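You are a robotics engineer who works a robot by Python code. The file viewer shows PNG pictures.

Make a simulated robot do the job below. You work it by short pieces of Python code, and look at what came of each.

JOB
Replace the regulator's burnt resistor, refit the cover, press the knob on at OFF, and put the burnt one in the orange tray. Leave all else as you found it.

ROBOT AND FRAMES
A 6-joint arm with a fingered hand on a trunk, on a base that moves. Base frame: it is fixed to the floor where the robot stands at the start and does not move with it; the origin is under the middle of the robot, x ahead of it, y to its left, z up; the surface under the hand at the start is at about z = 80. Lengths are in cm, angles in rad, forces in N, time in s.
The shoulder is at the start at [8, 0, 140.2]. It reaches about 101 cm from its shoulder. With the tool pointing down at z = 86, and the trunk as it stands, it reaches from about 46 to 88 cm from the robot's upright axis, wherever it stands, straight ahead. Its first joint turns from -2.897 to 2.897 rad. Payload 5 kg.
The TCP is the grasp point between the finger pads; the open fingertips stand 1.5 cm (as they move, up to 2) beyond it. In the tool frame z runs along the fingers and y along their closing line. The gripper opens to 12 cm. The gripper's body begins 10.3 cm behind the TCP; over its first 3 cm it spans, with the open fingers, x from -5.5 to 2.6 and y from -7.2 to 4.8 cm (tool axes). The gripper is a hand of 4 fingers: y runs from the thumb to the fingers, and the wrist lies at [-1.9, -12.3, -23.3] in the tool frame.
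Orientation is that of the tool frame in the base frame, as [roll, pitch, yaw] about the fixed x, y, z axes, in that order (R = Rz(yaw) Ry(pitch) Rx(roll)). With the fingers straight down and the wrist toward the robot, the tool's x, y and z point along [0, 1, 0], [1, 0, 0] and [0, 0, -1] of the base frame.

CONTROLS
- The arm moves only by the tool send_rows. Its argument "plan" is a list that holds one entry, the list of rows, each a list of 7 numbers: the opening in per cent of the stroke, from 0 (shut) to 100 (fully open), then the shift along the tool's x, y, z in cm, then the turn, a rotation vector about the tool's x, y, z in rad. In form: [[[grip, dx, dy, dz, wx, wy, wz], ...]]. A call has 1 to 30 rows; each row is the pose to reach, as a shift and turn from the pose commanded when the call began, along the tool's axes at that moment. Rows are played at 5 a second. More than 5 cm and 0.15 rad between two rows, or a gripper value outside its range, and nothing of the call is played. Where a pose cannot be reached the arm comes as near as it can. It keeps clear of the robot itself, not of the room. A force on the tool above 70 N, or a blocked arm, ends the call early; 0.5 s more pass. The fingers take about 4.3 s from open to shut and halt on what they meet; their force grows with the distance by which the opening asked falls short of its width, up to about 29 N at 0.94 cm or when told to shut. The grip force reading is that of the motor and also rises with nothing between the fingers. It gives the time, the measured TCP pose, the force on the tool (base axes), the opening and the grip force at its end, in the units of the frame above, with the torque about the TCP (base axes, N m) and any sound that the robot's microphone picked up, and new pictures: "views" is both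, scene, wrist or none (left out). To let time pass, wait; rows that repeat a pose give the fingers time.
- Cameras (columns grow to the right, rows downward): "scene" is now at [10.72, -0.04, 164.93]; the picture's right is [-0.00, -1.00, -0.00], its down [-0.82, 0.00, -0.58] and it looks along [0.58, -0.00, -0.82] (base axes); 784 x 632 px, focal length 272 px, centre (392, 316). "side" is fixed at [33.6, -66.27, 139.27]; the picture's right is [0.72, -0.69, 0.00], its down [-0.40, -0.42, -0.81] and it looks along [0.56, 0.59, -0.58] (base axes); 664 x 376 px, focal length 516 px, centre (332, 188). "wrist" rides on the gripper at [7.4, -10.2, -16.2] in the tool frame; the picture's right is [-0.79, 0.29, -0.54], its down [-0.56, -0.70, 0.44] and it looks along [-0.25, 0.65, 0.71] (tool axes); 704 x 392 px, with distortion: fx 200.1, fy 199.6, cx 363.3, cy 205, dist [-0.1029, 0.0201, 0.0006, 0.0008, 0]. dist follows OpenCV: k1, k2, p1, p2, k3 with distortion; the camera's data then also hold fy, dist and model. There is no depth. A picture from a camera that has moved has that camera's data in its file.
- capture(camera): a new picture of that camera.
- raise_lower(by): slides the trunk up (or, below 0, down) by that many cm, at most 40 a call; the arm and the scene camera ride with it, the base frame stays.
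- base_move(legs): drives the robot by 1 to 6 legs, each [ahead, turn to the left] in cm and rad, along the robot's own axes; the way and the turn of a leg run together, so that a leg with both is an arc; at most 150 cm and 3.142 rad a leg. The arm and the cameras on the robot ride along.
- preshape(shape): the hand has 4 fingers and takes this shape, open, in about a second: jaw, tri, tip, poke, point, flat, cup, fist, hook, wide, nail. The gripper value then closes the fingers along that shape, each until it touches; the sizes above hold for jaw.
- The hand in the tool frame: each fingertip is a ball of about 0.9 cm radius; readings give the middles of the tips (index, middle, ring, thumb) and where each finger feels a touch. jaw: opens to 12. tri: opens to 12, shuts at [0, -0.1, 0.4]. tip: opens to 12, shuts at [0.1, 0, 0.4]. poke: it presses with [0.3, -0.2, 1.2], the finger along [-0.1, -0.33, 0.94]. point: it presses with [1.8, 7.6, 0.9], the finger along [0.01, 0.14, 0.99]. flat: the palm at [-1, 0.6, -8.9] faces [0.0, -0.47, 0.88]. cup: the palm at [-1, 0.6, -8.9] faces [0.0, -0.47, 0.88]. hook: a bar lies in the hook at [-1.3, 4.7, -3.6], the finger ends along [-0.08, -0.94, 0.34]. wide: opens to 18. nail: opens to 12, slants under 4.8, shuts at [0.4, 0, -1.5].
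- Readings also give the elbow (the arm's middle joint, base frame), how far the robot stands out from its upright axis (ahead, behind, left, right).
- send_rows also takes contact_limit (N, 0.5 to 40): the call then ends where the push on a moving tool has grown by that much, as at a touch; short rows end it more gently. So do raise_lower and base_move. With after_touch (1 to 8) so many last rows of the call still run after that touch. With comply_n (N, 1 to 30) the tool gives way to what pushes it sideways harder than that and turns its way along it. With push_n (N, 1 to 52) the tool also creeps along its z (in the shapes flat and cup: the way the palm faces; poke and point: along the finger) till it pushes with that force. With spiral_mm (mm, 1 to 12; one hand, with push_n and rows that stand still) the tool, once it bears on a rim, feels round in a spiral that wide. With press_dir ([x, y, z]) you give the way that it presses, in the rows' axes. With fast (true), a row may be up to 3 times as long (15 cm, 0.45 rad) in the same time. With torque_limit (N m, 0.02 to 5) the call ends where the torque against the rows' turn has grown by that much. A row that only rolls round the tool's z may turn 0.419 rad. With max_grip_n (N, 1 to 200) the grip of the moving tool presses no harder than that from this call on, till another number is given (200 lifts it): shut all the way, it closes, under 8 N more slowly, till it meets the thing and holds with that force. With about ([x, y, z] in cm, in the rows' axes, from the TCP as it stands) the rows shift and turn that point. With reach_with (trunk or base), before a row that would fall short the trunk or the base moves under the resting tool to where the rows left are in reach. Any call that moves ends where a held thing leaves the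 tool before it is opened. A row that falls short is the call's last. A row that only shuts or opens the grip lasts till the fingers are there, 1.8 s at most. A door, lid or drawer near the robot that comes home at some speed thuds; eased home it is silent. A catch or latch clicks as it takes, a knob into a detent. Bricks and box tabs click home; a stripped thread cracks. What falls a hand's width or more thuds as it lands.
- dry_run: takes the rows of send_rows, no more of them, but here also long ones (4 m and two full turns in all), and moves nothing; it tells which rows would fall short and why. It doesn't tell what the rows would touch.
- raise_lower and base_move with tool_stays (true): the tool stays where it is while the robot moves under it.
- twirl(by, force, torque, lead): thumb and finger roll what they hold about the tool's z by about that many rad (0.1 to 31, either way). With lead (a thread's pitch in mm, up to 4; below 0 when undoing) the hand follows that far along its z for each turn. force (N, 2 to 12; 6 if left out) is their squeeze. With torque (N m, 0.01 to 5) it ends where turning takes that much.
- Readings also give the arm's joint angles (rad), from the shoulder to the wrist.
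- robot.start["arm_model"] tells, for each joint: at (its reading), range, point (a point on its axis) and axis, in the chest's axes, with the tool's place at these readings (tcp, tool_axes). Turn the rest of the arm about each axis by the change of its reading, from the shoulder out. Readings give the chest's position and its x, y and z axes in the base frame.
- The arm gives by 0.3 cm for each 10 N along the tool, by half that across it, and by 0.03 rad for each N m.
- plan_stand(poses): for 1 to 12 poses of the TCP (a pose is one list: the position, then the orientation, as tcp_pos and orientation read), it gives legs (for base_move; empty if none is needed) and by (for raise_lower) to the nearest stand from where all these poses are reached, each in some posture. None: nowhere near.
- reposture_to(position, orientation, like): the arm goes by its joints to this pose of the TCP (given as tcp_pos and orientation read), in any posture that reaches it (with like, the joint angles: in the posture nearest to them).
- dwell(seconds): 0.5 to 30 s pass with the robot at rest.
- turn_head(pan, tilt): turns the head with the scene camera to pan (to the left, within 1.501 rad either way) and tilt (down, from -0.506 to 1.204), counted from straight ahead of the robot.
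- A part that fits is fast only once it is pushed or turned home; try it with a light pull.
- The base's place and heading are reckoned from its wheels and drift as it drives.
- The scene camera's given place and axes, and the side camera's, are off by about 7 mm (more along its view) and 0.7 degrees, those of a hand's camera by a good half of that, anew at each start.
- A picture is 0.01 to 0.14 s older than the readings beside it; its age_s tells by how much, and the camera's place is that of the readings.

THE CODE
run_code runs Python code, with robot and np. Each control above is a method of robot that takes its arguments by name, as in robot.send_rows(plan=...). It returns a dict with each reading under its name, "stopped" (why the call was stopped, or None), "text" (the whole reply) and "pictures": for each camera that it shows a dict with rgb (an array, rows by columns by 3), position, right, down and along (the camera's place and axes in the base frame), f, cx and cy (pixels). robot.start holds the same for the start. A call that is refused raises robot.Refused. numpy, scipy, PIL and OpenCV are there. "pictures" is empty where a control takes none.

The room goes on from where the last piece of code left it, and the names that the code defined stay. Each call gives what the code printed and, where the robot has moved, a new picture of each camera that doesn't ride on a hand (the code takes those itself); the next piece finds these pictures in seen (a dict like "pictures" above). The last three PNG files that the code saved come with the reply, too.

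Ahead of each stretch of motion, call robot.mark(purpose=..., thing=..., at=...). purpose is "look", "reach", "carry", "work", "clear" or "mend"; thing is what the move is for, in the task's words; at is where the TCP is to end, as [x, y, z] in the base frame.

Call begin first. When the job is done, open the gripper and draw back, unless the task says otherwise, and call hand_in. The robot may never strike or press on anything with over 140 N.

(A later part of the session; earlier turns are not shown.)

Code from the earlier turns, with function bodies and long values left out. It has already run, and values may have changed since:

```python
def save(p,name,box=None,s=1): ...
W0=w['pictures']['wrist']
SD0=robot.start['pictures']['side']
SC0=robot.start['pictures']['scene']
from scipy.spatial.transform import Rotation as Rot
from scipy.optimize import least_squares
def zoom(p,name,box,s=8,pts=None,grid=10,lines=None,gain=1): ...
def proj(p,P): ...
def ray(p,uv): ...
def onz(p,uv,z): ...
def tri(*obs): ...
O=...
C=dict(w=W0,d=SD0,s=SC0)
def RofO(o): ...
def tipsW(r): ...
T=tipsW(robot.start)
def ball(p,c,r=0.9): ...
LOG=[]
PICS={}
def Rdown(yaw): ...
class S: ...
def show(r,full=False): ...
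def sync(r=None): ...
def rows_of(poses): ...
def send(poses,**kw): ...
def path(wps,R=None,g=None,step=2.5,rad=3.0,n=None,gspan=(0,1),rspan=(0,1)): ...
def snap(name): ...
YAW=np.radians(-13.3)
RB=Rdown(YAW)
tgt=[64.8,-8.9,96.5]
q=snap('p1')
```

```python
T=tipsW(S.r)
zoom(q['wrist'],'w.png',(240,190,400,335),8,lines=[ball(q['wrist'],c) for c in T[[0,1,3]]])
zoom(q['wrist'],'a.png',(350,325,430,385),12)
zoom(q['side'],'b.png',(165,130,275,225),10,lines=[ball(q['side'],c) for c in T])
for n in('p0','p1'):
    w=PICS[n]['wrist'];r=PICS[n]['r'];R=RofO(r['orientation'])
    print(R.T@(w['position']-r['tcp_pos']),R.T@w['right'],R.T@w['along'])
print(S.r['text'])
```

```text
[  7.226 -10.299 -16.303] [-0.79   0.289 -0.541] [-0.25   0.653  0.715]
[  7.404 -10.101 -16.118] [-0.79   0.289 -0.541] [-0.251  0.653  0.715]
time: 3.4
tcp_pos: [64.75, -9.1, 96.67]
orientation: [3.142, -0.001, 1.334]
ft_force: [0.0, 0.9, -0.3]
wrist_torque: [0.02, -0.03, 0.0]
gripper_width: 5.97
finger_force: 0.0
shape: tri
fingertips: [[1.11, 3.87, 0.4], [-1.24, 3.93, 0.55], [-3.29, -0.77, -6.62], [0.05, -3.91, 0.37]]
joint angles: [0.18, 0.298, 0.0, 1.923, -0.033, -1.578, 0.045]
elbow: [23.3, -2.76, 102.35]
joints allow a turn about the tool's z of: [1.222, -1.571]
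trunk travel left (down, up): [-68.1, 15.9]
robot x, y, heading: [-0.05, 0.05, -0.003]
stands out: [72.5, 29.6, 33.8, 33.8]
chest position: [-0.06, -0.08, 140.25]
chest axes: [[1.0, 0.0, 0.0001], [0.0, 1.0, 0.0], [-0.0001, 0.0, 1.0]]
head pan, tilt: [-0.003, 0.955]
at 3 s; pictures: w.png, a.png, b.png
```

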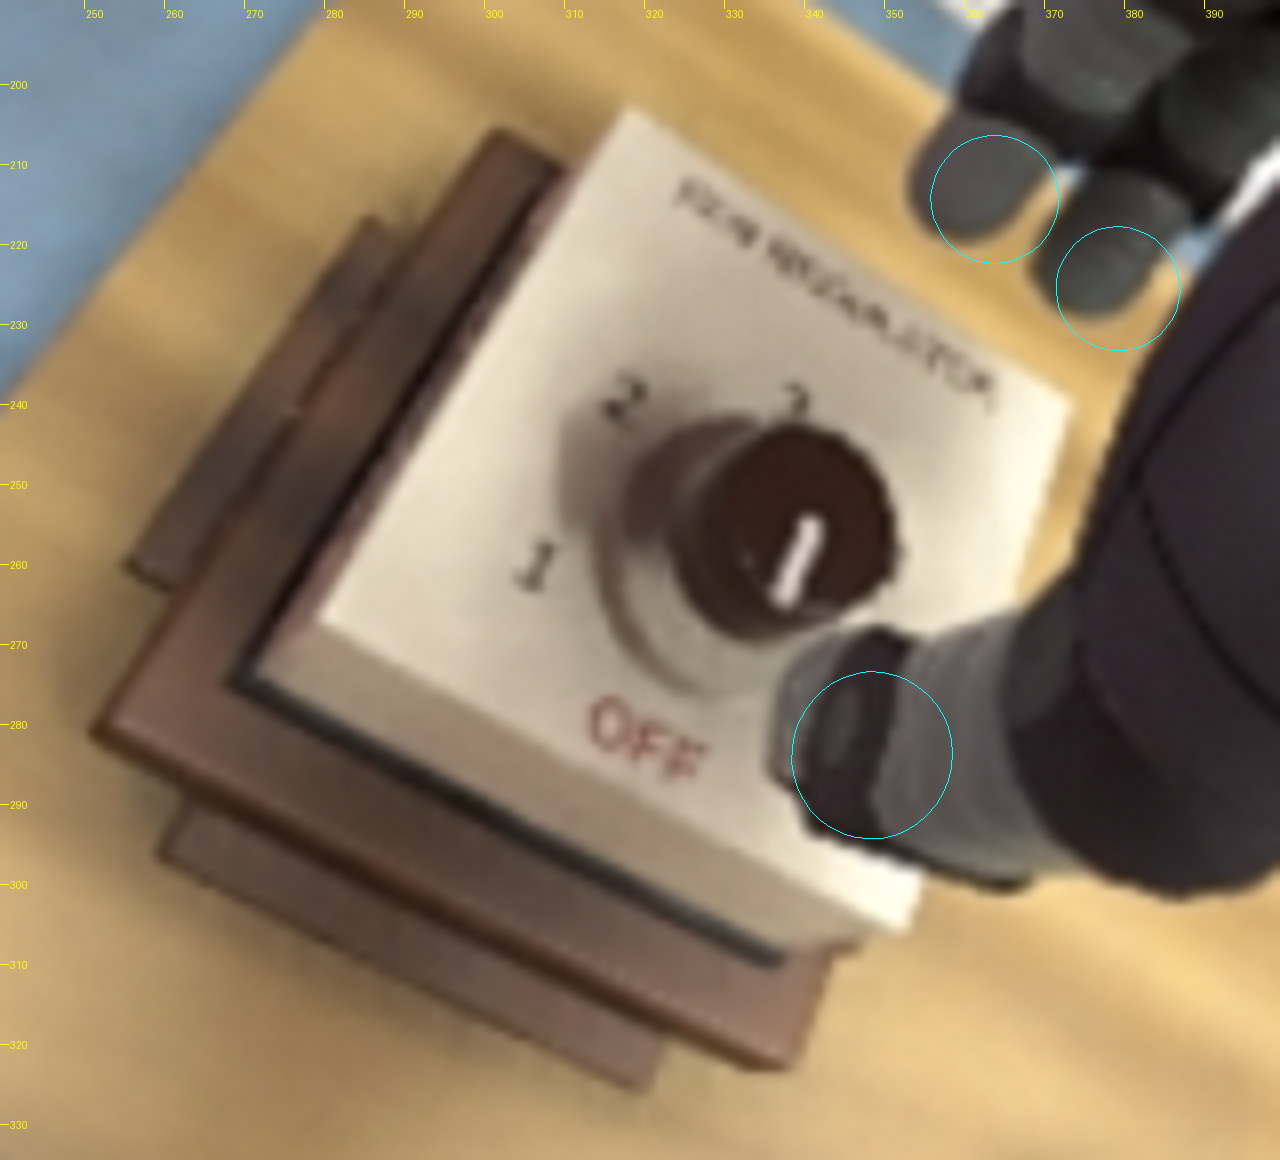

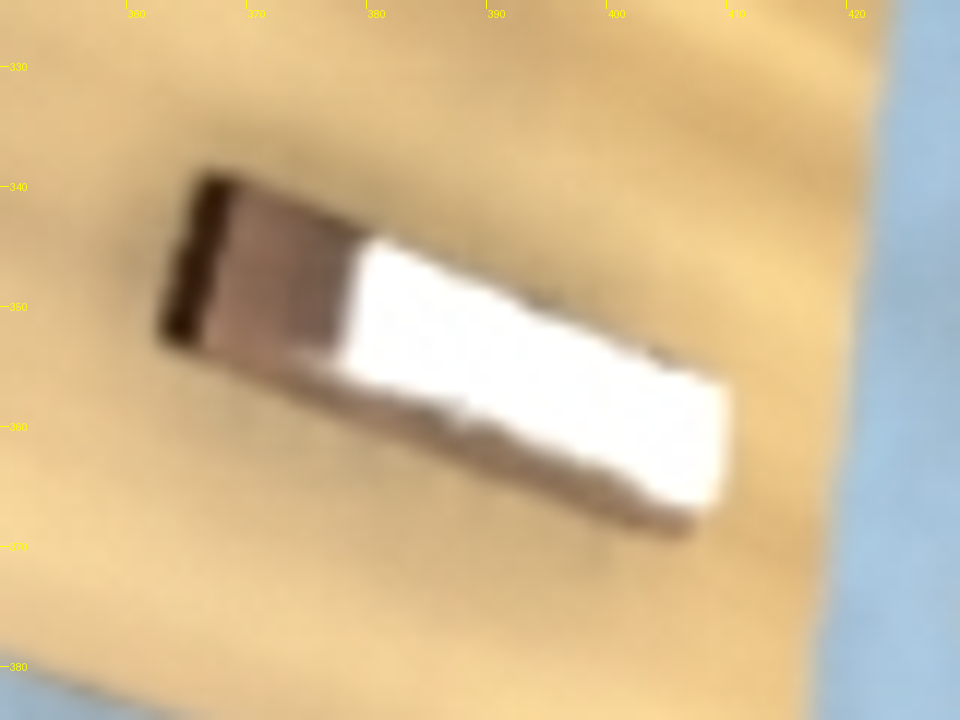

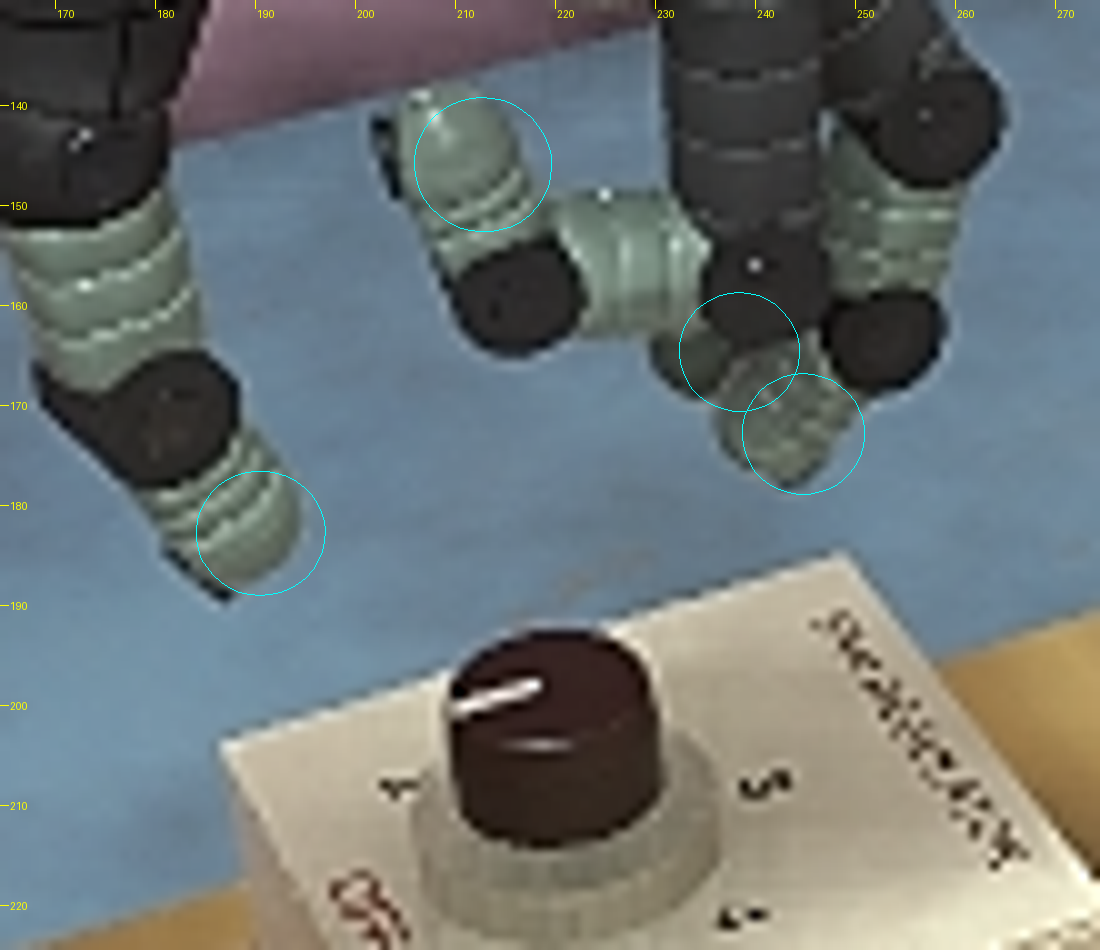

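```python
OBS=[] # (pic,cam,key,uv,sigma)
def add(pic,cam,sig=0.6,**k):
    for key,uv in k.items(): OBS.append((pic,cam,key,np.array(uv,float),sig))
for k,o in O.items():
    for c,uv in o.items(): add('p0',dict(w='wrist',d='side',s='scene')[c],sig=1.0 if k[0] in 'bw' else 0.5,**{k:uv})
add('p1','wrist',0.5,cNL=(279.3,267.0),cFL=(318.5,202.4),cFR=(373.9,239.9),cNR=(352.6,306.4),dNL=(271,273.5),knob=(340.3,254.1))
add('p0','side',0.6,dNR=(212.4,266.8),dFR=(277.8,242.6),dNL=(190,224.8),sTL=(375.3,30),sBL=(305,169),sTR=(552,132),sBR=(431.5,313.3))
add('p1','wrist',0.8,bFL=(303.5,162.5),bNL=(186.5,310),sTL=(384.5,15),sBL=(294,141.5),sTR=(518.5,160))
add('p0','wrist',0.8,sTL=(376.5,72),sBL=(284.5,172))
add('p0','scene',0.8,sTL=(400.7,201.7),sBL=(389.5,277.3),sTR=(516,220),sBR=(490.7,298.3))
add('p1','wrist',0.7,t0=(359.8,213.2),t1=(375.5,222.1))
add('p0','wrist',1.2,t0=(369.5,196.2),t1=(384,206.2))
add('p1','side',0.8,t3=(188.8,182),t1=(242,172),t2=(210,143.5))
add('p0','side',0.8,t3=(215.4,141.8),t0=(291.4,107.9),t1=(301.6,113),t2=(312,114.9))
CAMOFF=np.array([7.4,-10.2,-16.2])
def corr(p,d):
    A=np.c_[p['right'],p['down'],p['along']];B=A@Rot.from_rotvec(d[3:6]).as_matrix()
    o=dict(p);o['position']=p['position']+A@d[:3];o['right'],o['down'],o['along']=B.T;return o
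PAR=dict(side=np.zeros(6),scene=np.zeros(6),wrist=np.zeros(6),box=np.array([66.3,-9.2,YAW,10.5,10.5,88.6,4.6,-1.5,91.9]),board=np.array([66.5,-17,YAW,30,38,80.6]))
def rect(c,key,z):
    a=(1 if key[1]=='F' else -1)*c[3]/2;b=(1 if key[2]=='L' else -1)*c[4]/2
    return loc(c,a,b,z)
def loc(c,a,b,z): return np.array([c[0]+a*np.cos(c[2])-b*np.sin(c[2]),c[1]+a*np.sin(c[2])+b*np.cos(c[2]),z])
def point(P,pic,key):
    b=P['box']
    if key in P: return P[key]
    if key=='knob': return loc(b,b[7],0,b[8])
    if key[0]=='c': return rect(b,key,b[5])
    if key[0]=='d': return rect(b,key,b[5]-b[6])
    if key[0]=='b': return rect(P['board'],key,P['board'][5])
    if key[0]=='t':
        r=PICS[pic]['r'];p,R=tcp_of(pic,P);return p+R@np.array(r['fingertips'][int(key[1])])
def tcp_of(pic,P=None):
    P=P or PAR;R=RofO(PICS[pic]['r']['orientation'])
    return PICS[pic]['wrist']['position']-R@CAMOFF+P.get('n_'+pic,np.zeros(6))[:3],R
def cam(pic,c,P=None):
    P=P or PAR;d=P[c].copy();n=P.get('n_'+pic,np.zeros(6))
    if c=='wrist': d[3:]+=n[3:]
    o=corr(PICS[pic][c],d)
    if c=='wrist': o['position']=o['position']+n[:3]
    return o
EXTRA=[]
def bundle(verbose=True):
    global PAR
    for pic,c,key,uv,s in OBS:
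        if 'n_'+pic not in PAR: PAR['n_'+pic]=np.zeros(6)
        if key not in PAR and key!='knob' and key[0] not in 'cdbt':
            PAR[key]=tri(*[(cam(o[0],o[1]),o[3]) for o in OBS if o[2]==key])[0]
    keys=list(PAR);ix=np.cumsum([0]+[len(PAR[k]) for k in keys])
    un=lambda x:{k:x[ix[i]:ix[i+1]] for i,k in enumerate(keys)}
    def res(x):
        P=un(x);cs={};out=[]
        for pic,c,key,uv,s in OBS:
            if (pic,c) not in cs: cs[pic,c]=cam(pic,c,P)
            out.append((proj(cs[pic,c],point(P,pic,key))[0]-uv)/s)
        for c,f in(('side',1),('scene',1),('wrist',.6)): out.append(P[c]/(f*np.array([.45,.45,.8,.009,.009,.009])))
        for k in keys:
            if k.startswith('n_'): out.append(P[k]/np.array([.07]*3+[.0015]*3))
        for e in EXTRA: out.append(np.atleast_1d(e(P)))
        return np.concatenate(out)
    s=least_squares(res,np.concatenate([PAR[k] for k in keys]),loss='soft_l1',f_scale=2,x_scale='jac')
    PAR=un(s.x);sd=un(np.sqrt(np.diag(np.linalg.inv(s.jac.T@s.jac))))
    print('cost',s.cost,len(s.fun))
    for k in keys:
        if verbose or k in('box','board','side','wrist'): print(k,PAR[k],'+-',sd[k])
    for i,o in enumerate(OBS):
        if np.abs(s.fun[2*i:2*i+2]).max()>1.8: print('big',o[:3],s.fun[2*i:2*i+2]*o[4])
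bundle()
print(point(PAR,0,'knob'),np.degrees(PAR['box'][2]),tcp_of('p1')[0])
def circ(c,r,n=50): t=np.linspace(0,2*np.pi,n);return np.array(c)+np.c_[r*np.cos(t),r*np.sin(t),0*t]
K=point(PAR,0,'knob');b=PAR['box']
mdl=[circ(K,1.6),circ([K[0],K[1],K[2]-2.1],1.6),circ([K[0],K[1],b[5]],2.35),circ([K[0],K[1],b[5]+1],2.35)]
zoom(PICS['p0']['side'],'a.png',(195,185,245,230),20,lines=[proj(cam('p0','side'),m) for m in mdl])
zoom(PICS['p1']['wrist'],'w.png',(305,230,360,285),18,lines=[proj(cam('p1','wrist'),m) for m in mdl])
```

```text
cost 25.38991354208617 152
side [-0.131 -0.128  0.842 -0.002  0.005 -0.007] +- [0.311 0.261 0.385 0.003 0.004 0.003]
scene [ 0.012 -0.173 -0.213  0.001 -0.003 -0.002] +- [0.375 0.386 0.546 0.004 0.004 0.005]
wrist [ 0.197  0.08  -0.402 -0.006  0.009 -0.003] +- [0.107 0.112 0.142 0.004 0.004 0.004]
box [66.304 -9.672 -0.238 10.665 10.675 88.737  4.512 -1.392 91.831] +- [0.098 0.086 0.005 0.07  0.074 0.113 0.099 0.055 0.132]
board [ 66.534 -17.515  -0.236  30.034  38.092  80.935] +- [0.147 0.133 0.005 0.22  0.254 0.21 ]
n_p0 [ 0.059 -0.054 -0.009  0.     0.001  0.001] +- [0.064 0.064 0.06  0.001 0.001 0.001]
wNL [61.194 -1.313 83.144] +- [0.162 0.199 0.31 ]
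wNR [ 57.963 -14.774  83.125] +- [0.155 0.166 0.25 ]
n_p1 [-0.065  0.046  0.006 -0.    -0.    -0.001] +- [0.065 0.063 0.06  0.001 0.001 0.001]
sTL [105.271  -3.052 106.597] +- [0.31  0.19  0.167]
sBL [90.872  1.065 80.282] +- [0.279 0.196 0.286]
sTR [ 93.806 -43.787 106.5  ] +- [0.283 0.212 0.175]
sBR [ 79.597 -39.676  80.094] +- [0.365 0.241 0.452]
big ('p1', 'wrist', 't0') [ 0.478 -1.313]
[64.95  -9.345 91.831] -13.62249293003329 [64.781 -9.073 96.595]
at 3 s; pictures: a.png, w.png
```

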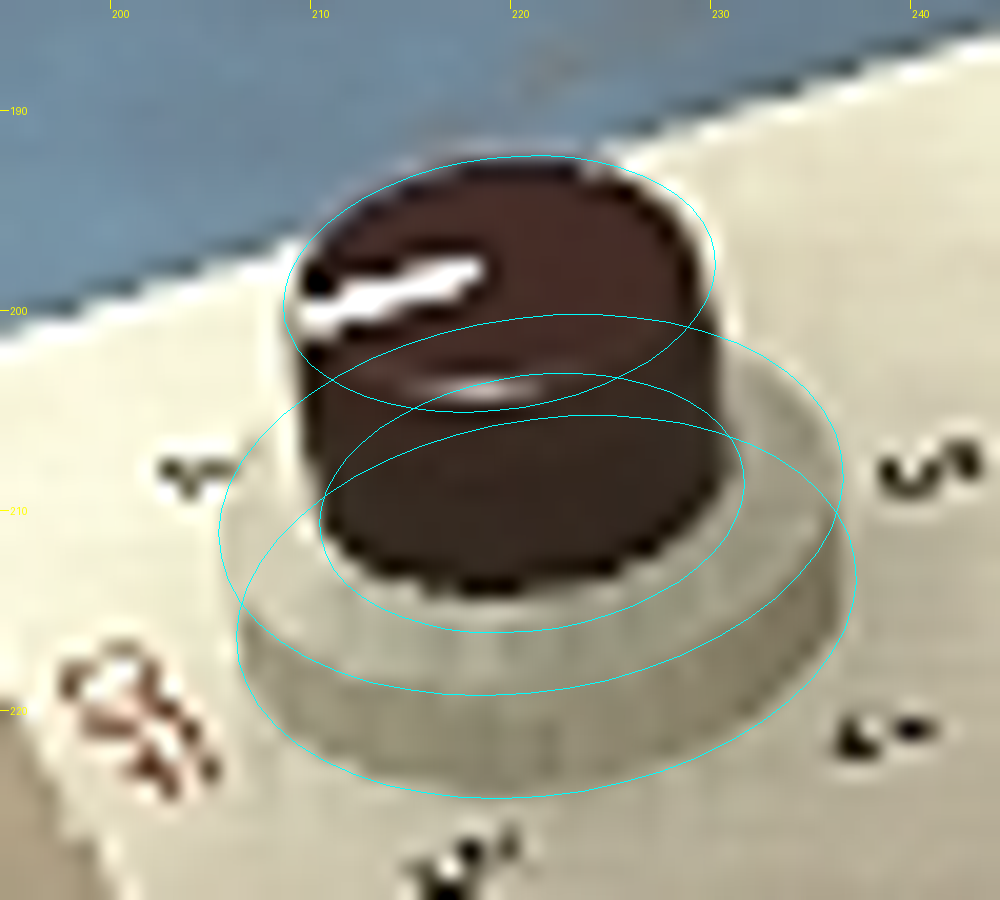

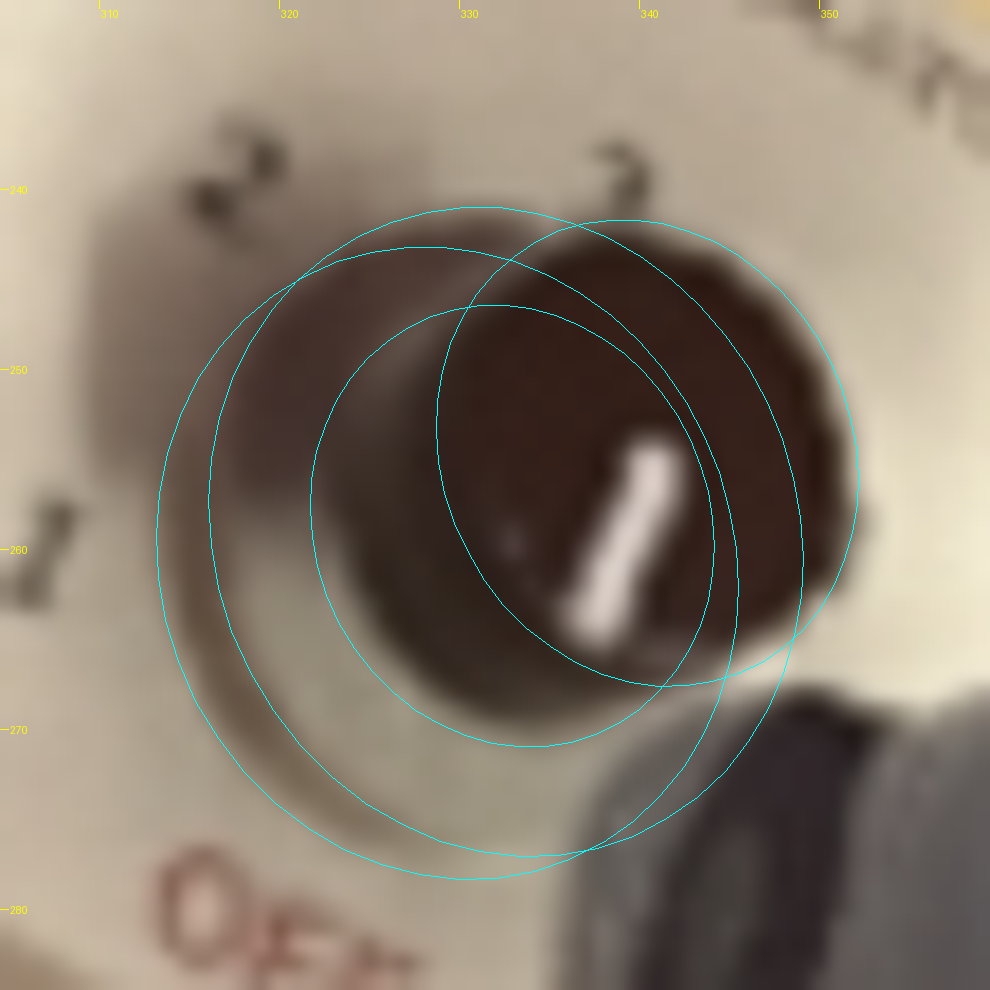

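```python
YAW=np.radians(-13.55);RB=Rdown(YAW);EX,EY=RB[:,0],RB[:,1];UP=np.array([0,0,1.])
S.p=np.array([64.76,-9.08,96.6]);S.R=Rdown(np.radians(-13.4))
KG=np.array([64.93,-9.33,91.5])-0.15*EY
robot.mark(purpose='reach',thing='knob',at=list(KG))
r=send(path([KG],RB,38,n=6),contact_limit=6)
if not r['stopped']:
    r=send([(KG,RB,28),(KG,RB,0),(KG,RB,0)],max_grip_n=22)
q=snap('p2');print(tcp_of('p2')[0],KG)
zoom(q['wrist'],'w.png',(280,170,420,300),8);zoom(q['side'],'a.png',(165,150,295,270),8)
```

```text
time: 5.9 | tcp_pos: [64.77, -9.26, 91.55] | orientation: [3.142, -0.001, 1.334] | ft_force: [-0.4, -0.6, -0.2] | wrist_torque: [0.04, -0.02, -0.01] | gripper_width: 4.23 | finger_force: 0.1 | shape: tri | fingertips: [[1.07, 3.03, 0.46], [-1.14, 3.06, 0.41], [-3.3, -0.84, -6.82], [0.02, -2.7, 0.27]] | joints allow a turn about the tool's z of: [1.571, -1.92]
time: 8.4 | tcp_pos: [64.78, -9.26, 91.51] | orientation: [-3.14, -0.001, 1.334] | ft_force: [0.0, -1.0, -0.4] | mean force: [0.55, -0.33, 0.1] | wrist_torque: [-0.03, 0.02, -0.02] | gripper_width: 2.48 | finger_force: 18.6 | shape: tri | fingertips: [[1.27, 2.14, 0.39], [-1.18, 2.05, 0.43], [-3.32, -0.73, -7.4], [0.02, -2.14, 0.35]] | touch: [[0.91, 1.55, 0.43], [-0.76, 1.45, 0.44], -, [-0.01, -1.31, 0.31]] | joints allow a turn about the tool's z of: [1.571, -1.92]
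[64.758 -9.384 91.326] [64.784 -9.295 91.5  ]
at 8 s; pictures: scene, side, w.png, a.png
```

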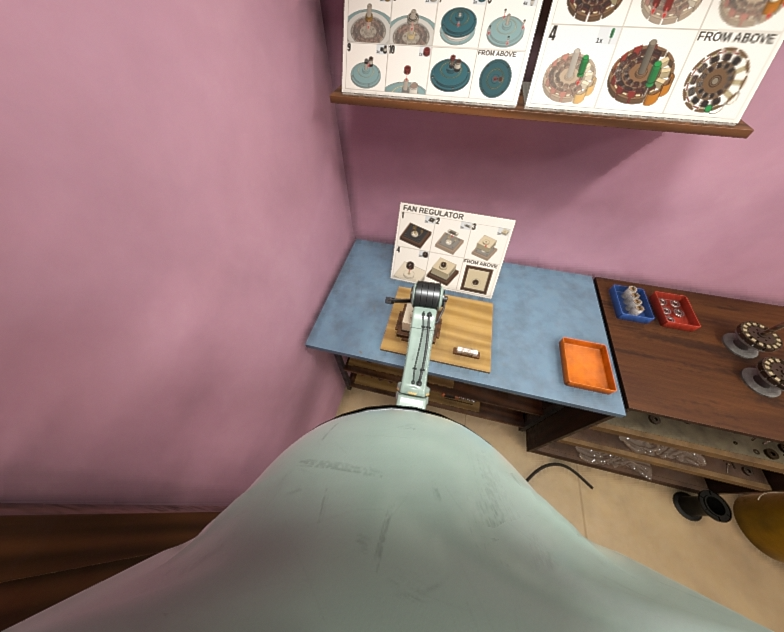

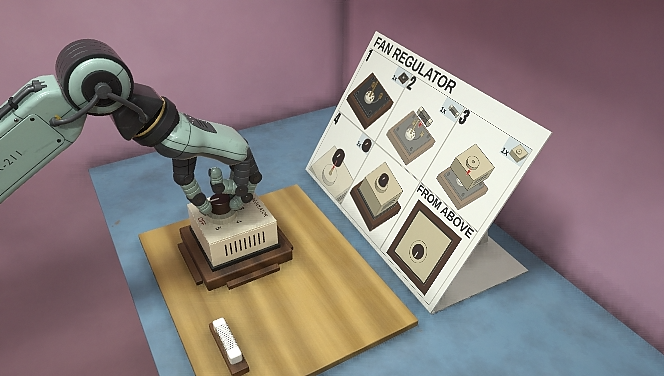

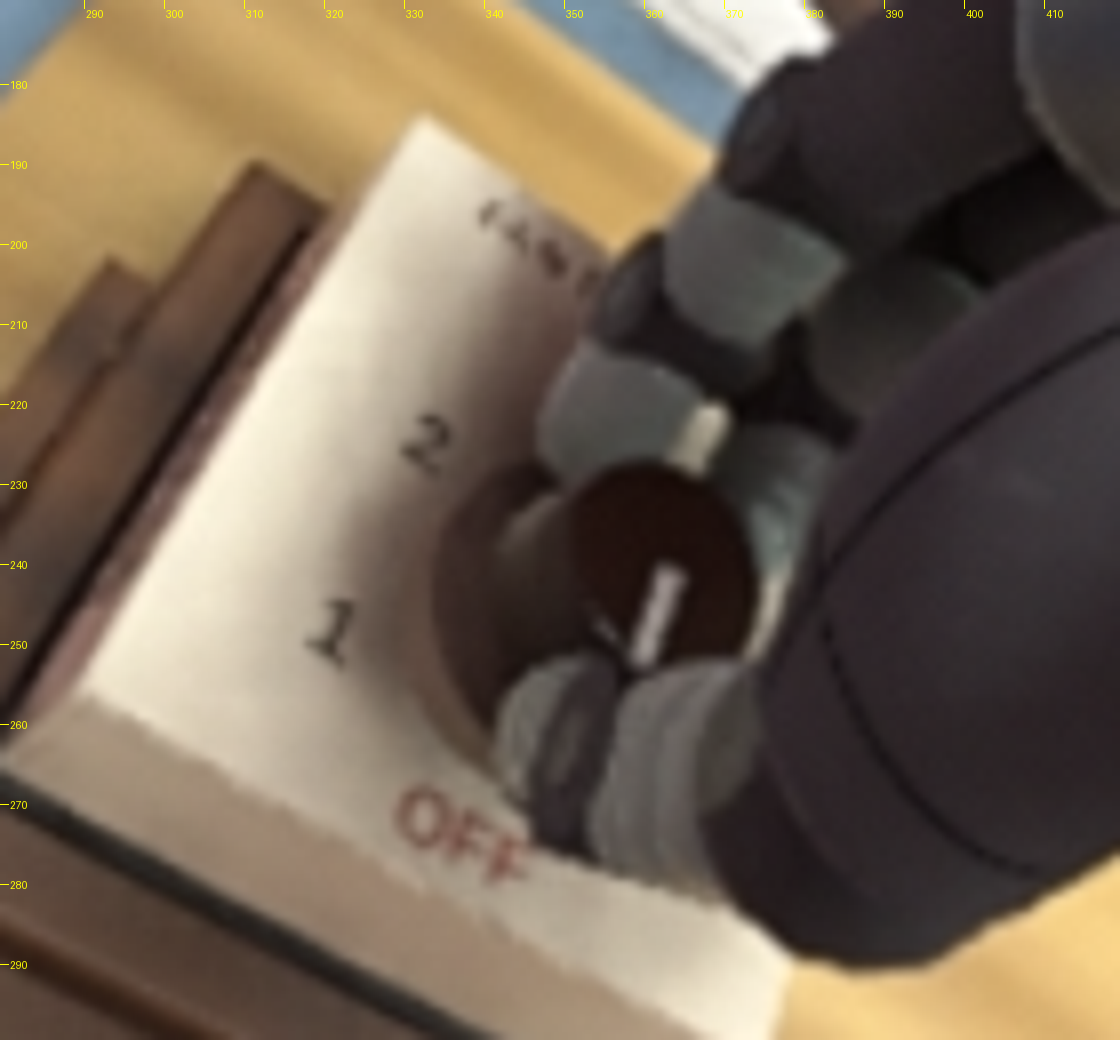

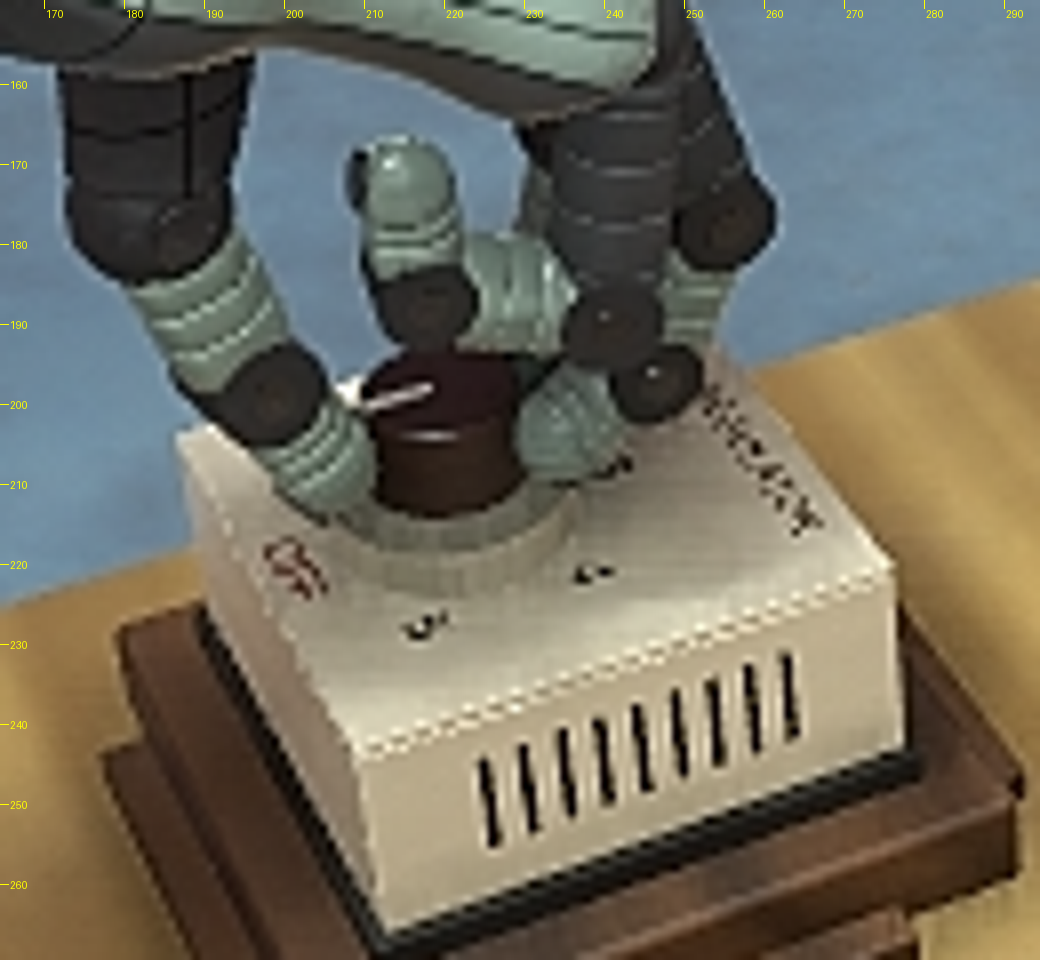

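```python
robot.mark(purpose='work',thing='knob',at=list(KG+4*UP))
r=send([(KG+UP*h,RB,0) for h in(0.2,0.5,0.8,1.2,1.7,2.4,3.2,4)],contact_limit=30)
q=snap('p3');print(tcp_of('p3')[0],S.p)
zoom(q['wrist'],'w.png',(280,170,420,300),8);zoom(q['side'],'a.png',(165,150,295,300),7)
```

```text
time: 10.7 | tcp_pos: [64.7, -9.23, 95.41] | orientation: [3.142, -0.001, 1.334] | ft_force: [0.5, 0.8, -0.8] | wrist_torque: [0.01, -0.02, 0.01] | gripper_width: 2.26 | finger_force: 15.3 | shape: tri | fingertips: [[1.13, 2.08, 0.52], [-1.06, 2.0, 0.52], [-3.4, -0.56, -7.78], [-0.01, -2.23, 0.31]] | touch: [[0.81, 1.53, 0.38], [-0.77, 1.46, 0.46], -, [0.03, -1.45, 0.25]] | joints allow a turn about the tool's z of: [1.396, -1.571] | heard: pop
[64.727 -9.269 95.418] [64.784 -9.295 95.5  ]
at 11 s; pictures: scene, side, w.png, a.png
```

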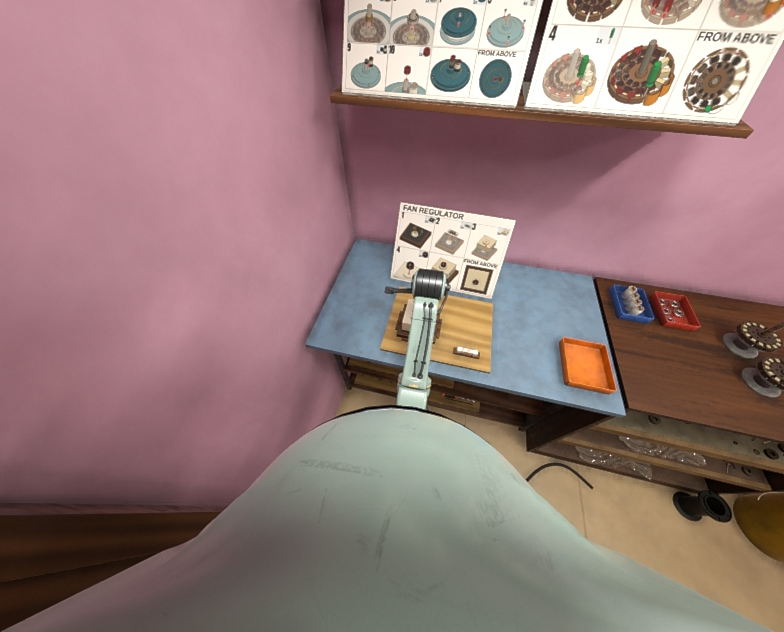

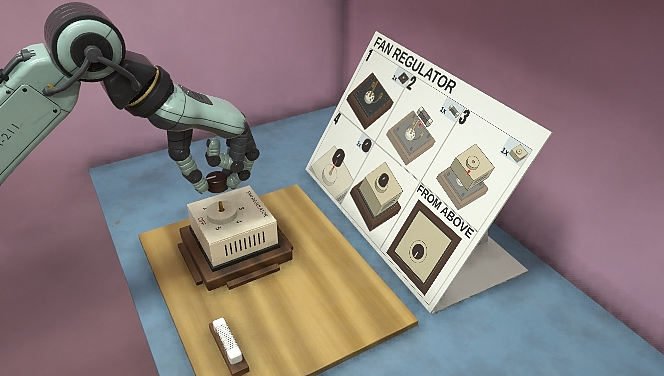

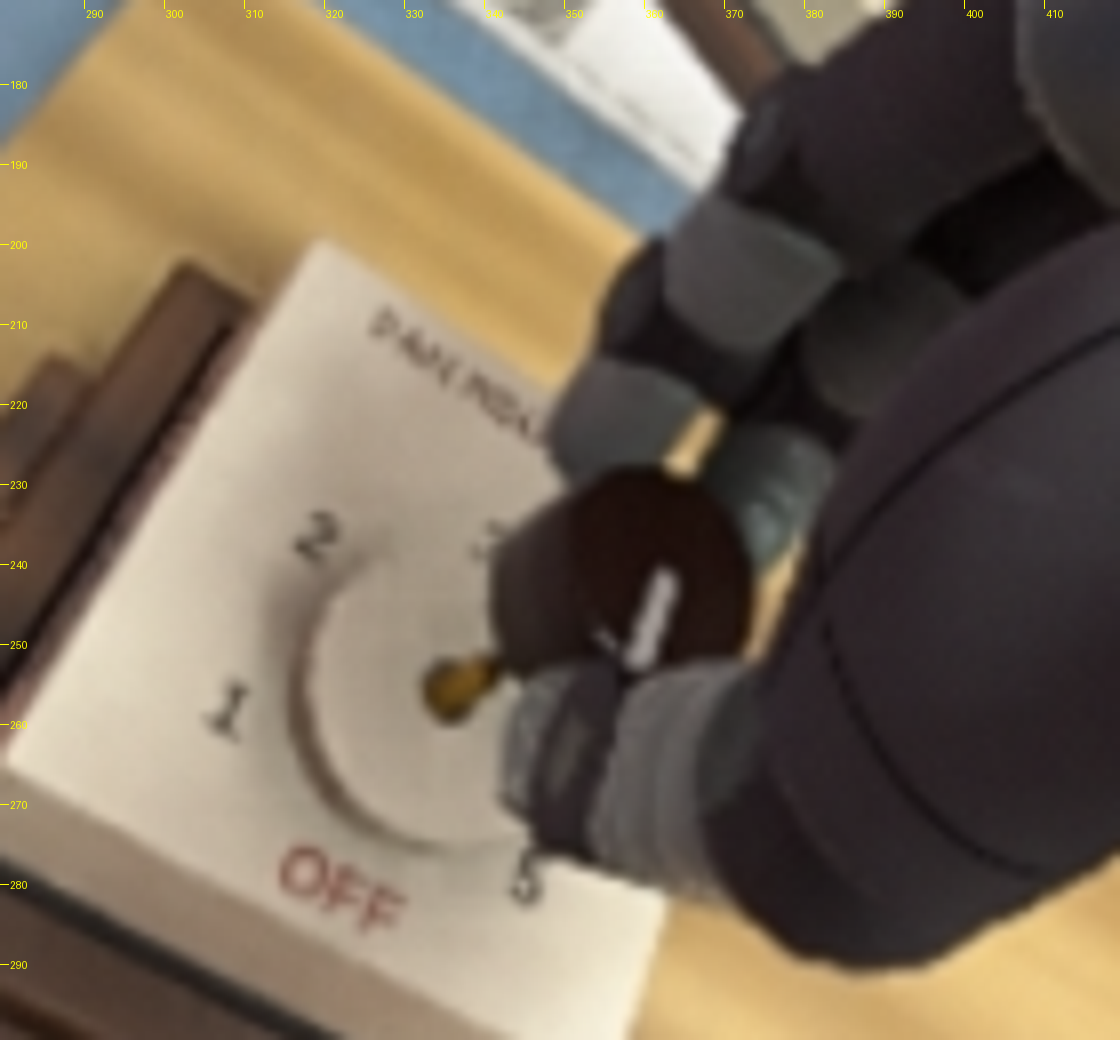

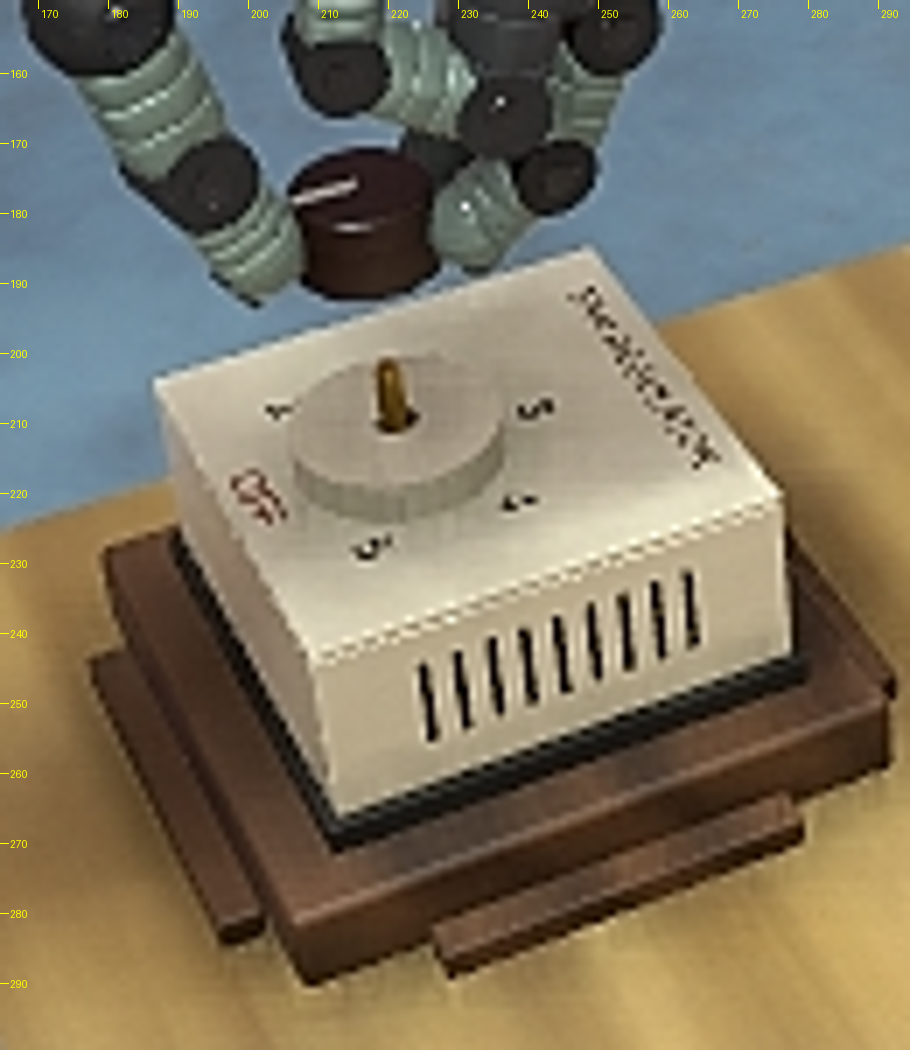

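```python
BC=np.array([66.28,-9.66,0.])
def B(a,b,z): return BC+a*EY+b*EX+z*UP
KP=B(-2.5,-13,82.6)
robot.mark(purpose='carry',thing='knob',at=list(KP))
r=send(path([B(-2.5,-13,95.5),KP+1.2*UP],RB,rad=5,step=2.5))
r=send([(KP+UP*h,RB,0) for h in(0.8,0.5,0.3,0.15,0,-0.15,-0.3)],contact_limit=2.5)
q=snap('p4');print(tcp_of('p4')[0],S.p,KP)
zoom(q['wrist'],'w.png',(280,170,420,300),8);zoom(q['side'],'a.png',(190,230,320,350),7)
```

```text
time: 13.4 | tcp_pos: [60.82, -21.57, 83.82] | orientation: [-3.14, -0.001, 1.336] | ft_force: [0.1, 1.5, -0.1] | wrist_torque: [-0.01, 0.01, -0.01] | gripper_width: 2.32 | finger_force: 22.1 | shape: tri | fingertips: [[1.18, 1.99, 0.47], [-1.15, 2.03, 0.55], [-3.4, -0.56, -7.78], [0.05, -2.09, 0.29]] | touch: [[0.81, 1.5, 0.37], [-0.88, 1.46, 0.42], -, [0.02, -1.36, 0.32]] | joints allow a turn about the tool's z of: [2.793, -2.094]
time: 15.1 | tcp_pos: [60.83, -21.7, 82.74] | orientation: [-3.14, -0.001, 1.336] | ft_force: [-0.7, 0.3, 0.5] | wrist_torque: [-0.01, -0.01, 0.0] | gripper_width: 2.32 | finger_force: 21.7 | shape: tri | fingertips: [[1.18, 1.99, 0.47], [-1.15, 2.03, 0.55], [-3.4, -0.56, -7.78], [0.05, -2.09, 0.29]] | touch: [[0.77, 1.5, 0.4], [-0.92, 1.47, 0.45], -, [0.02, -1.54, 0.34]] | joints allow a turn about the tool's z of: [2.618, -2.094] | stopped in row 6: the force on the tool changed by as much as was asked; the commanded pose now lies on the row's line, as far along as the tool got
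[ 60.757 -21.848  82.736] [ 60.83 -21.7   82.74] [ 60.804 -21.712  82.6  ]
at 15 s; pictures: scene, side, w.png, a.png
```

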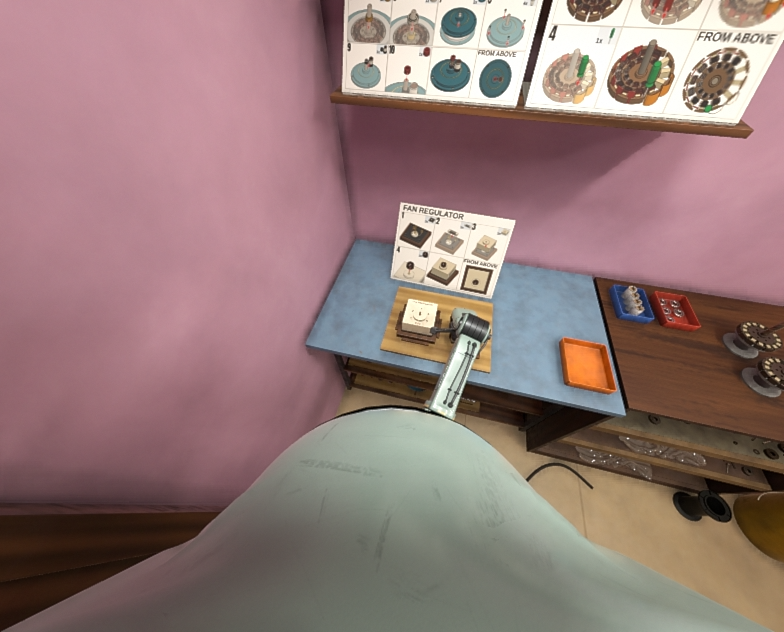

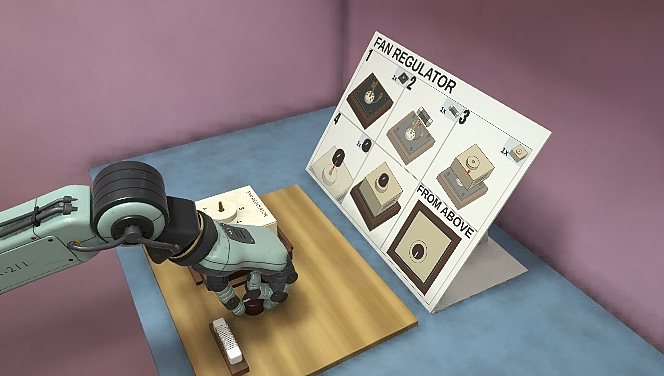

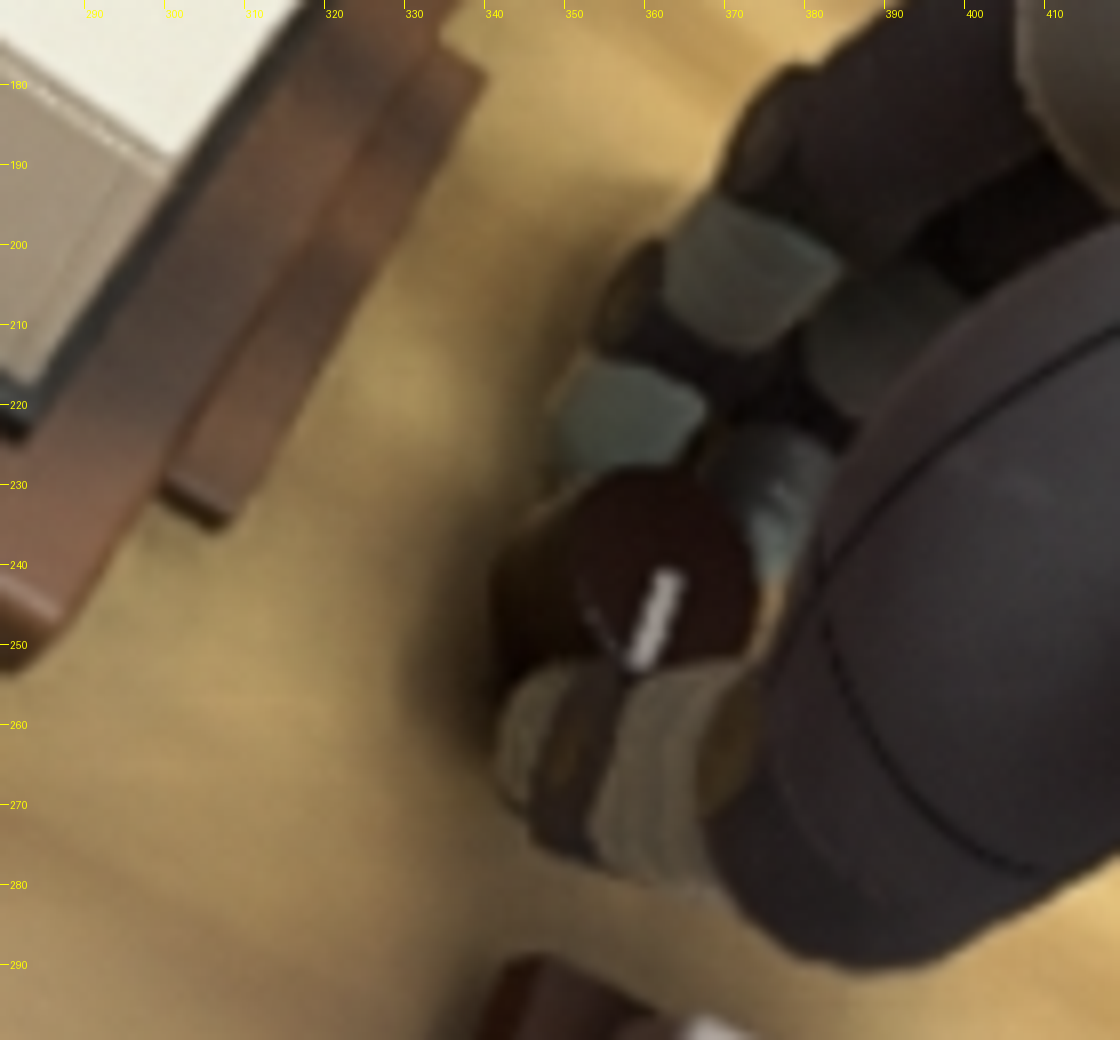

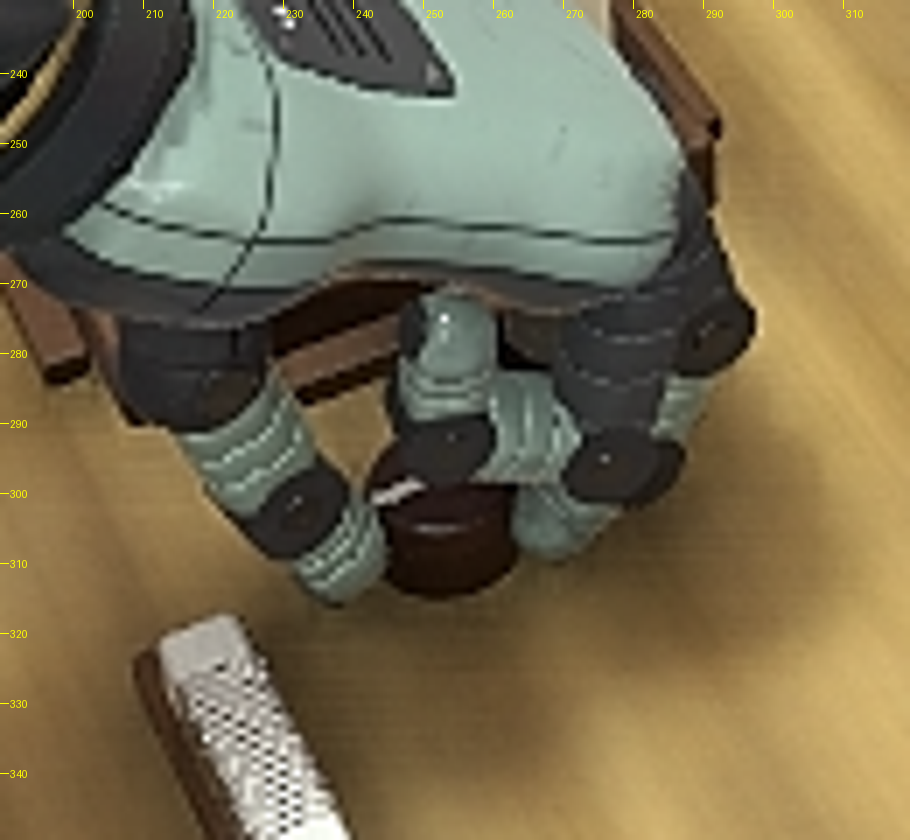

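```python
import re
def send(poses,**kw):
    p0,R0=S.p.copy(),S.R.copy()
    r=robot.send_rows(plan=[rows_of(poses)],**kw);show(r)
    S.g=poses[-1][2]
    if r['stopped'] and "on the row's line" in r['text']:
        P=[p0]+[np.array(x[0]) for x in poses];Rs=[R0]+[x[1] for x in poses];m=np.array(r['tcp_pos']);best=None
        k=int(re.search(r'stopped in row (\d+)',r['text']).group(1))
        for i in range(k):
            d=P[i+1]-P[i];t=np.clip((m-P[i])@d/(d@d+1e-9),0,1);c=P[i]+t*d
            if best is None or np.linalg.norm(c-m)<=best[0]: best=(np.linalg.norm(c-m),c,Rs[i+1])
        S.p,S.R=best[1],best[2];S.g=poses[k-1][2]
    elif r['stopped'] or any(k in kw for k in('push_n','comply_n')): sync(r)
    else: S.p=np.array(poses[-1][0],float);S.R=poses[-1][1]
    return r
KP=np.array([KP[0],KP[1],82.72]);S.p=KP.copy();S.R=RB
robot.mark(purpose='clear',thing='knob',at=list(KP))
r=send([(KP,RB,35)])
CG=B(0,0,87.4)
robot.mark(purpose='reach',thing='cover',at=list(CG))
r=send(path([B(-2.5,-13,95),B(0,0,95),B(0,0,91.2)],RB,100,rad=4,n=15,gspan=(0.15,0.7)))
q=snap('p5');print(tcp_of('p5')[0],S.p)
zoom(q['wrist'],'w.png',(250,160,460,340),6);zoom(q['side'],'a.png',(160,150,320,330),6)
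```

```text
time: 16.8 | tcp_pos: [60.81, -21.71, 82.76] | orientation: [3.142, -0.001, 1.334] | ft_force: [0.6, 0.6, 0.0] | mean force: [-0.03, -0.22, 0.56] | wrist_torque: [0.02, 0.01, 0.03] | gripper_width: 4.38 | finger_force: 5.9 | shape: tri | fingertips: [[1.08, 3.09, 0.5], [-1.15, 3.03, 0.48], [-3.3, -0.76, -6.58], [0.04, -3.2, 0.27]] | touch: [-, -, -, [0.42, -3.64, 1.48]] | joints allow a turn about the tool's z of: [2.618, -2.094]
time: 17.5 | tcp_pos: [60.68, -21.72, 83.95] | orientation: [3.142, -0.001, 1.336] | ft_force: [-0.6, 0.2, 0.4] | wrist_torque: [-0.02, 0.01, 0.0] | gripper_width: 4.04 | finger_force: 0.1 | shape: tri | fingertips: [[1.11, 3.02, 0.55], [-1.1, 3.05, 0.52], [-3.36, -0.71, -6.54], [-0.02, -3.15, 0.33]] | joints allow a turn about the tool's z of: [2.793, -2.094] | stopped in row 2: the held thing left the tool; the commanded pose is now the measured one
[ 60.786 -21.643  83.988] [ 60.68 -21.72  83.95]
at 17 s; pictures: scene, side, w.png, a.png
```

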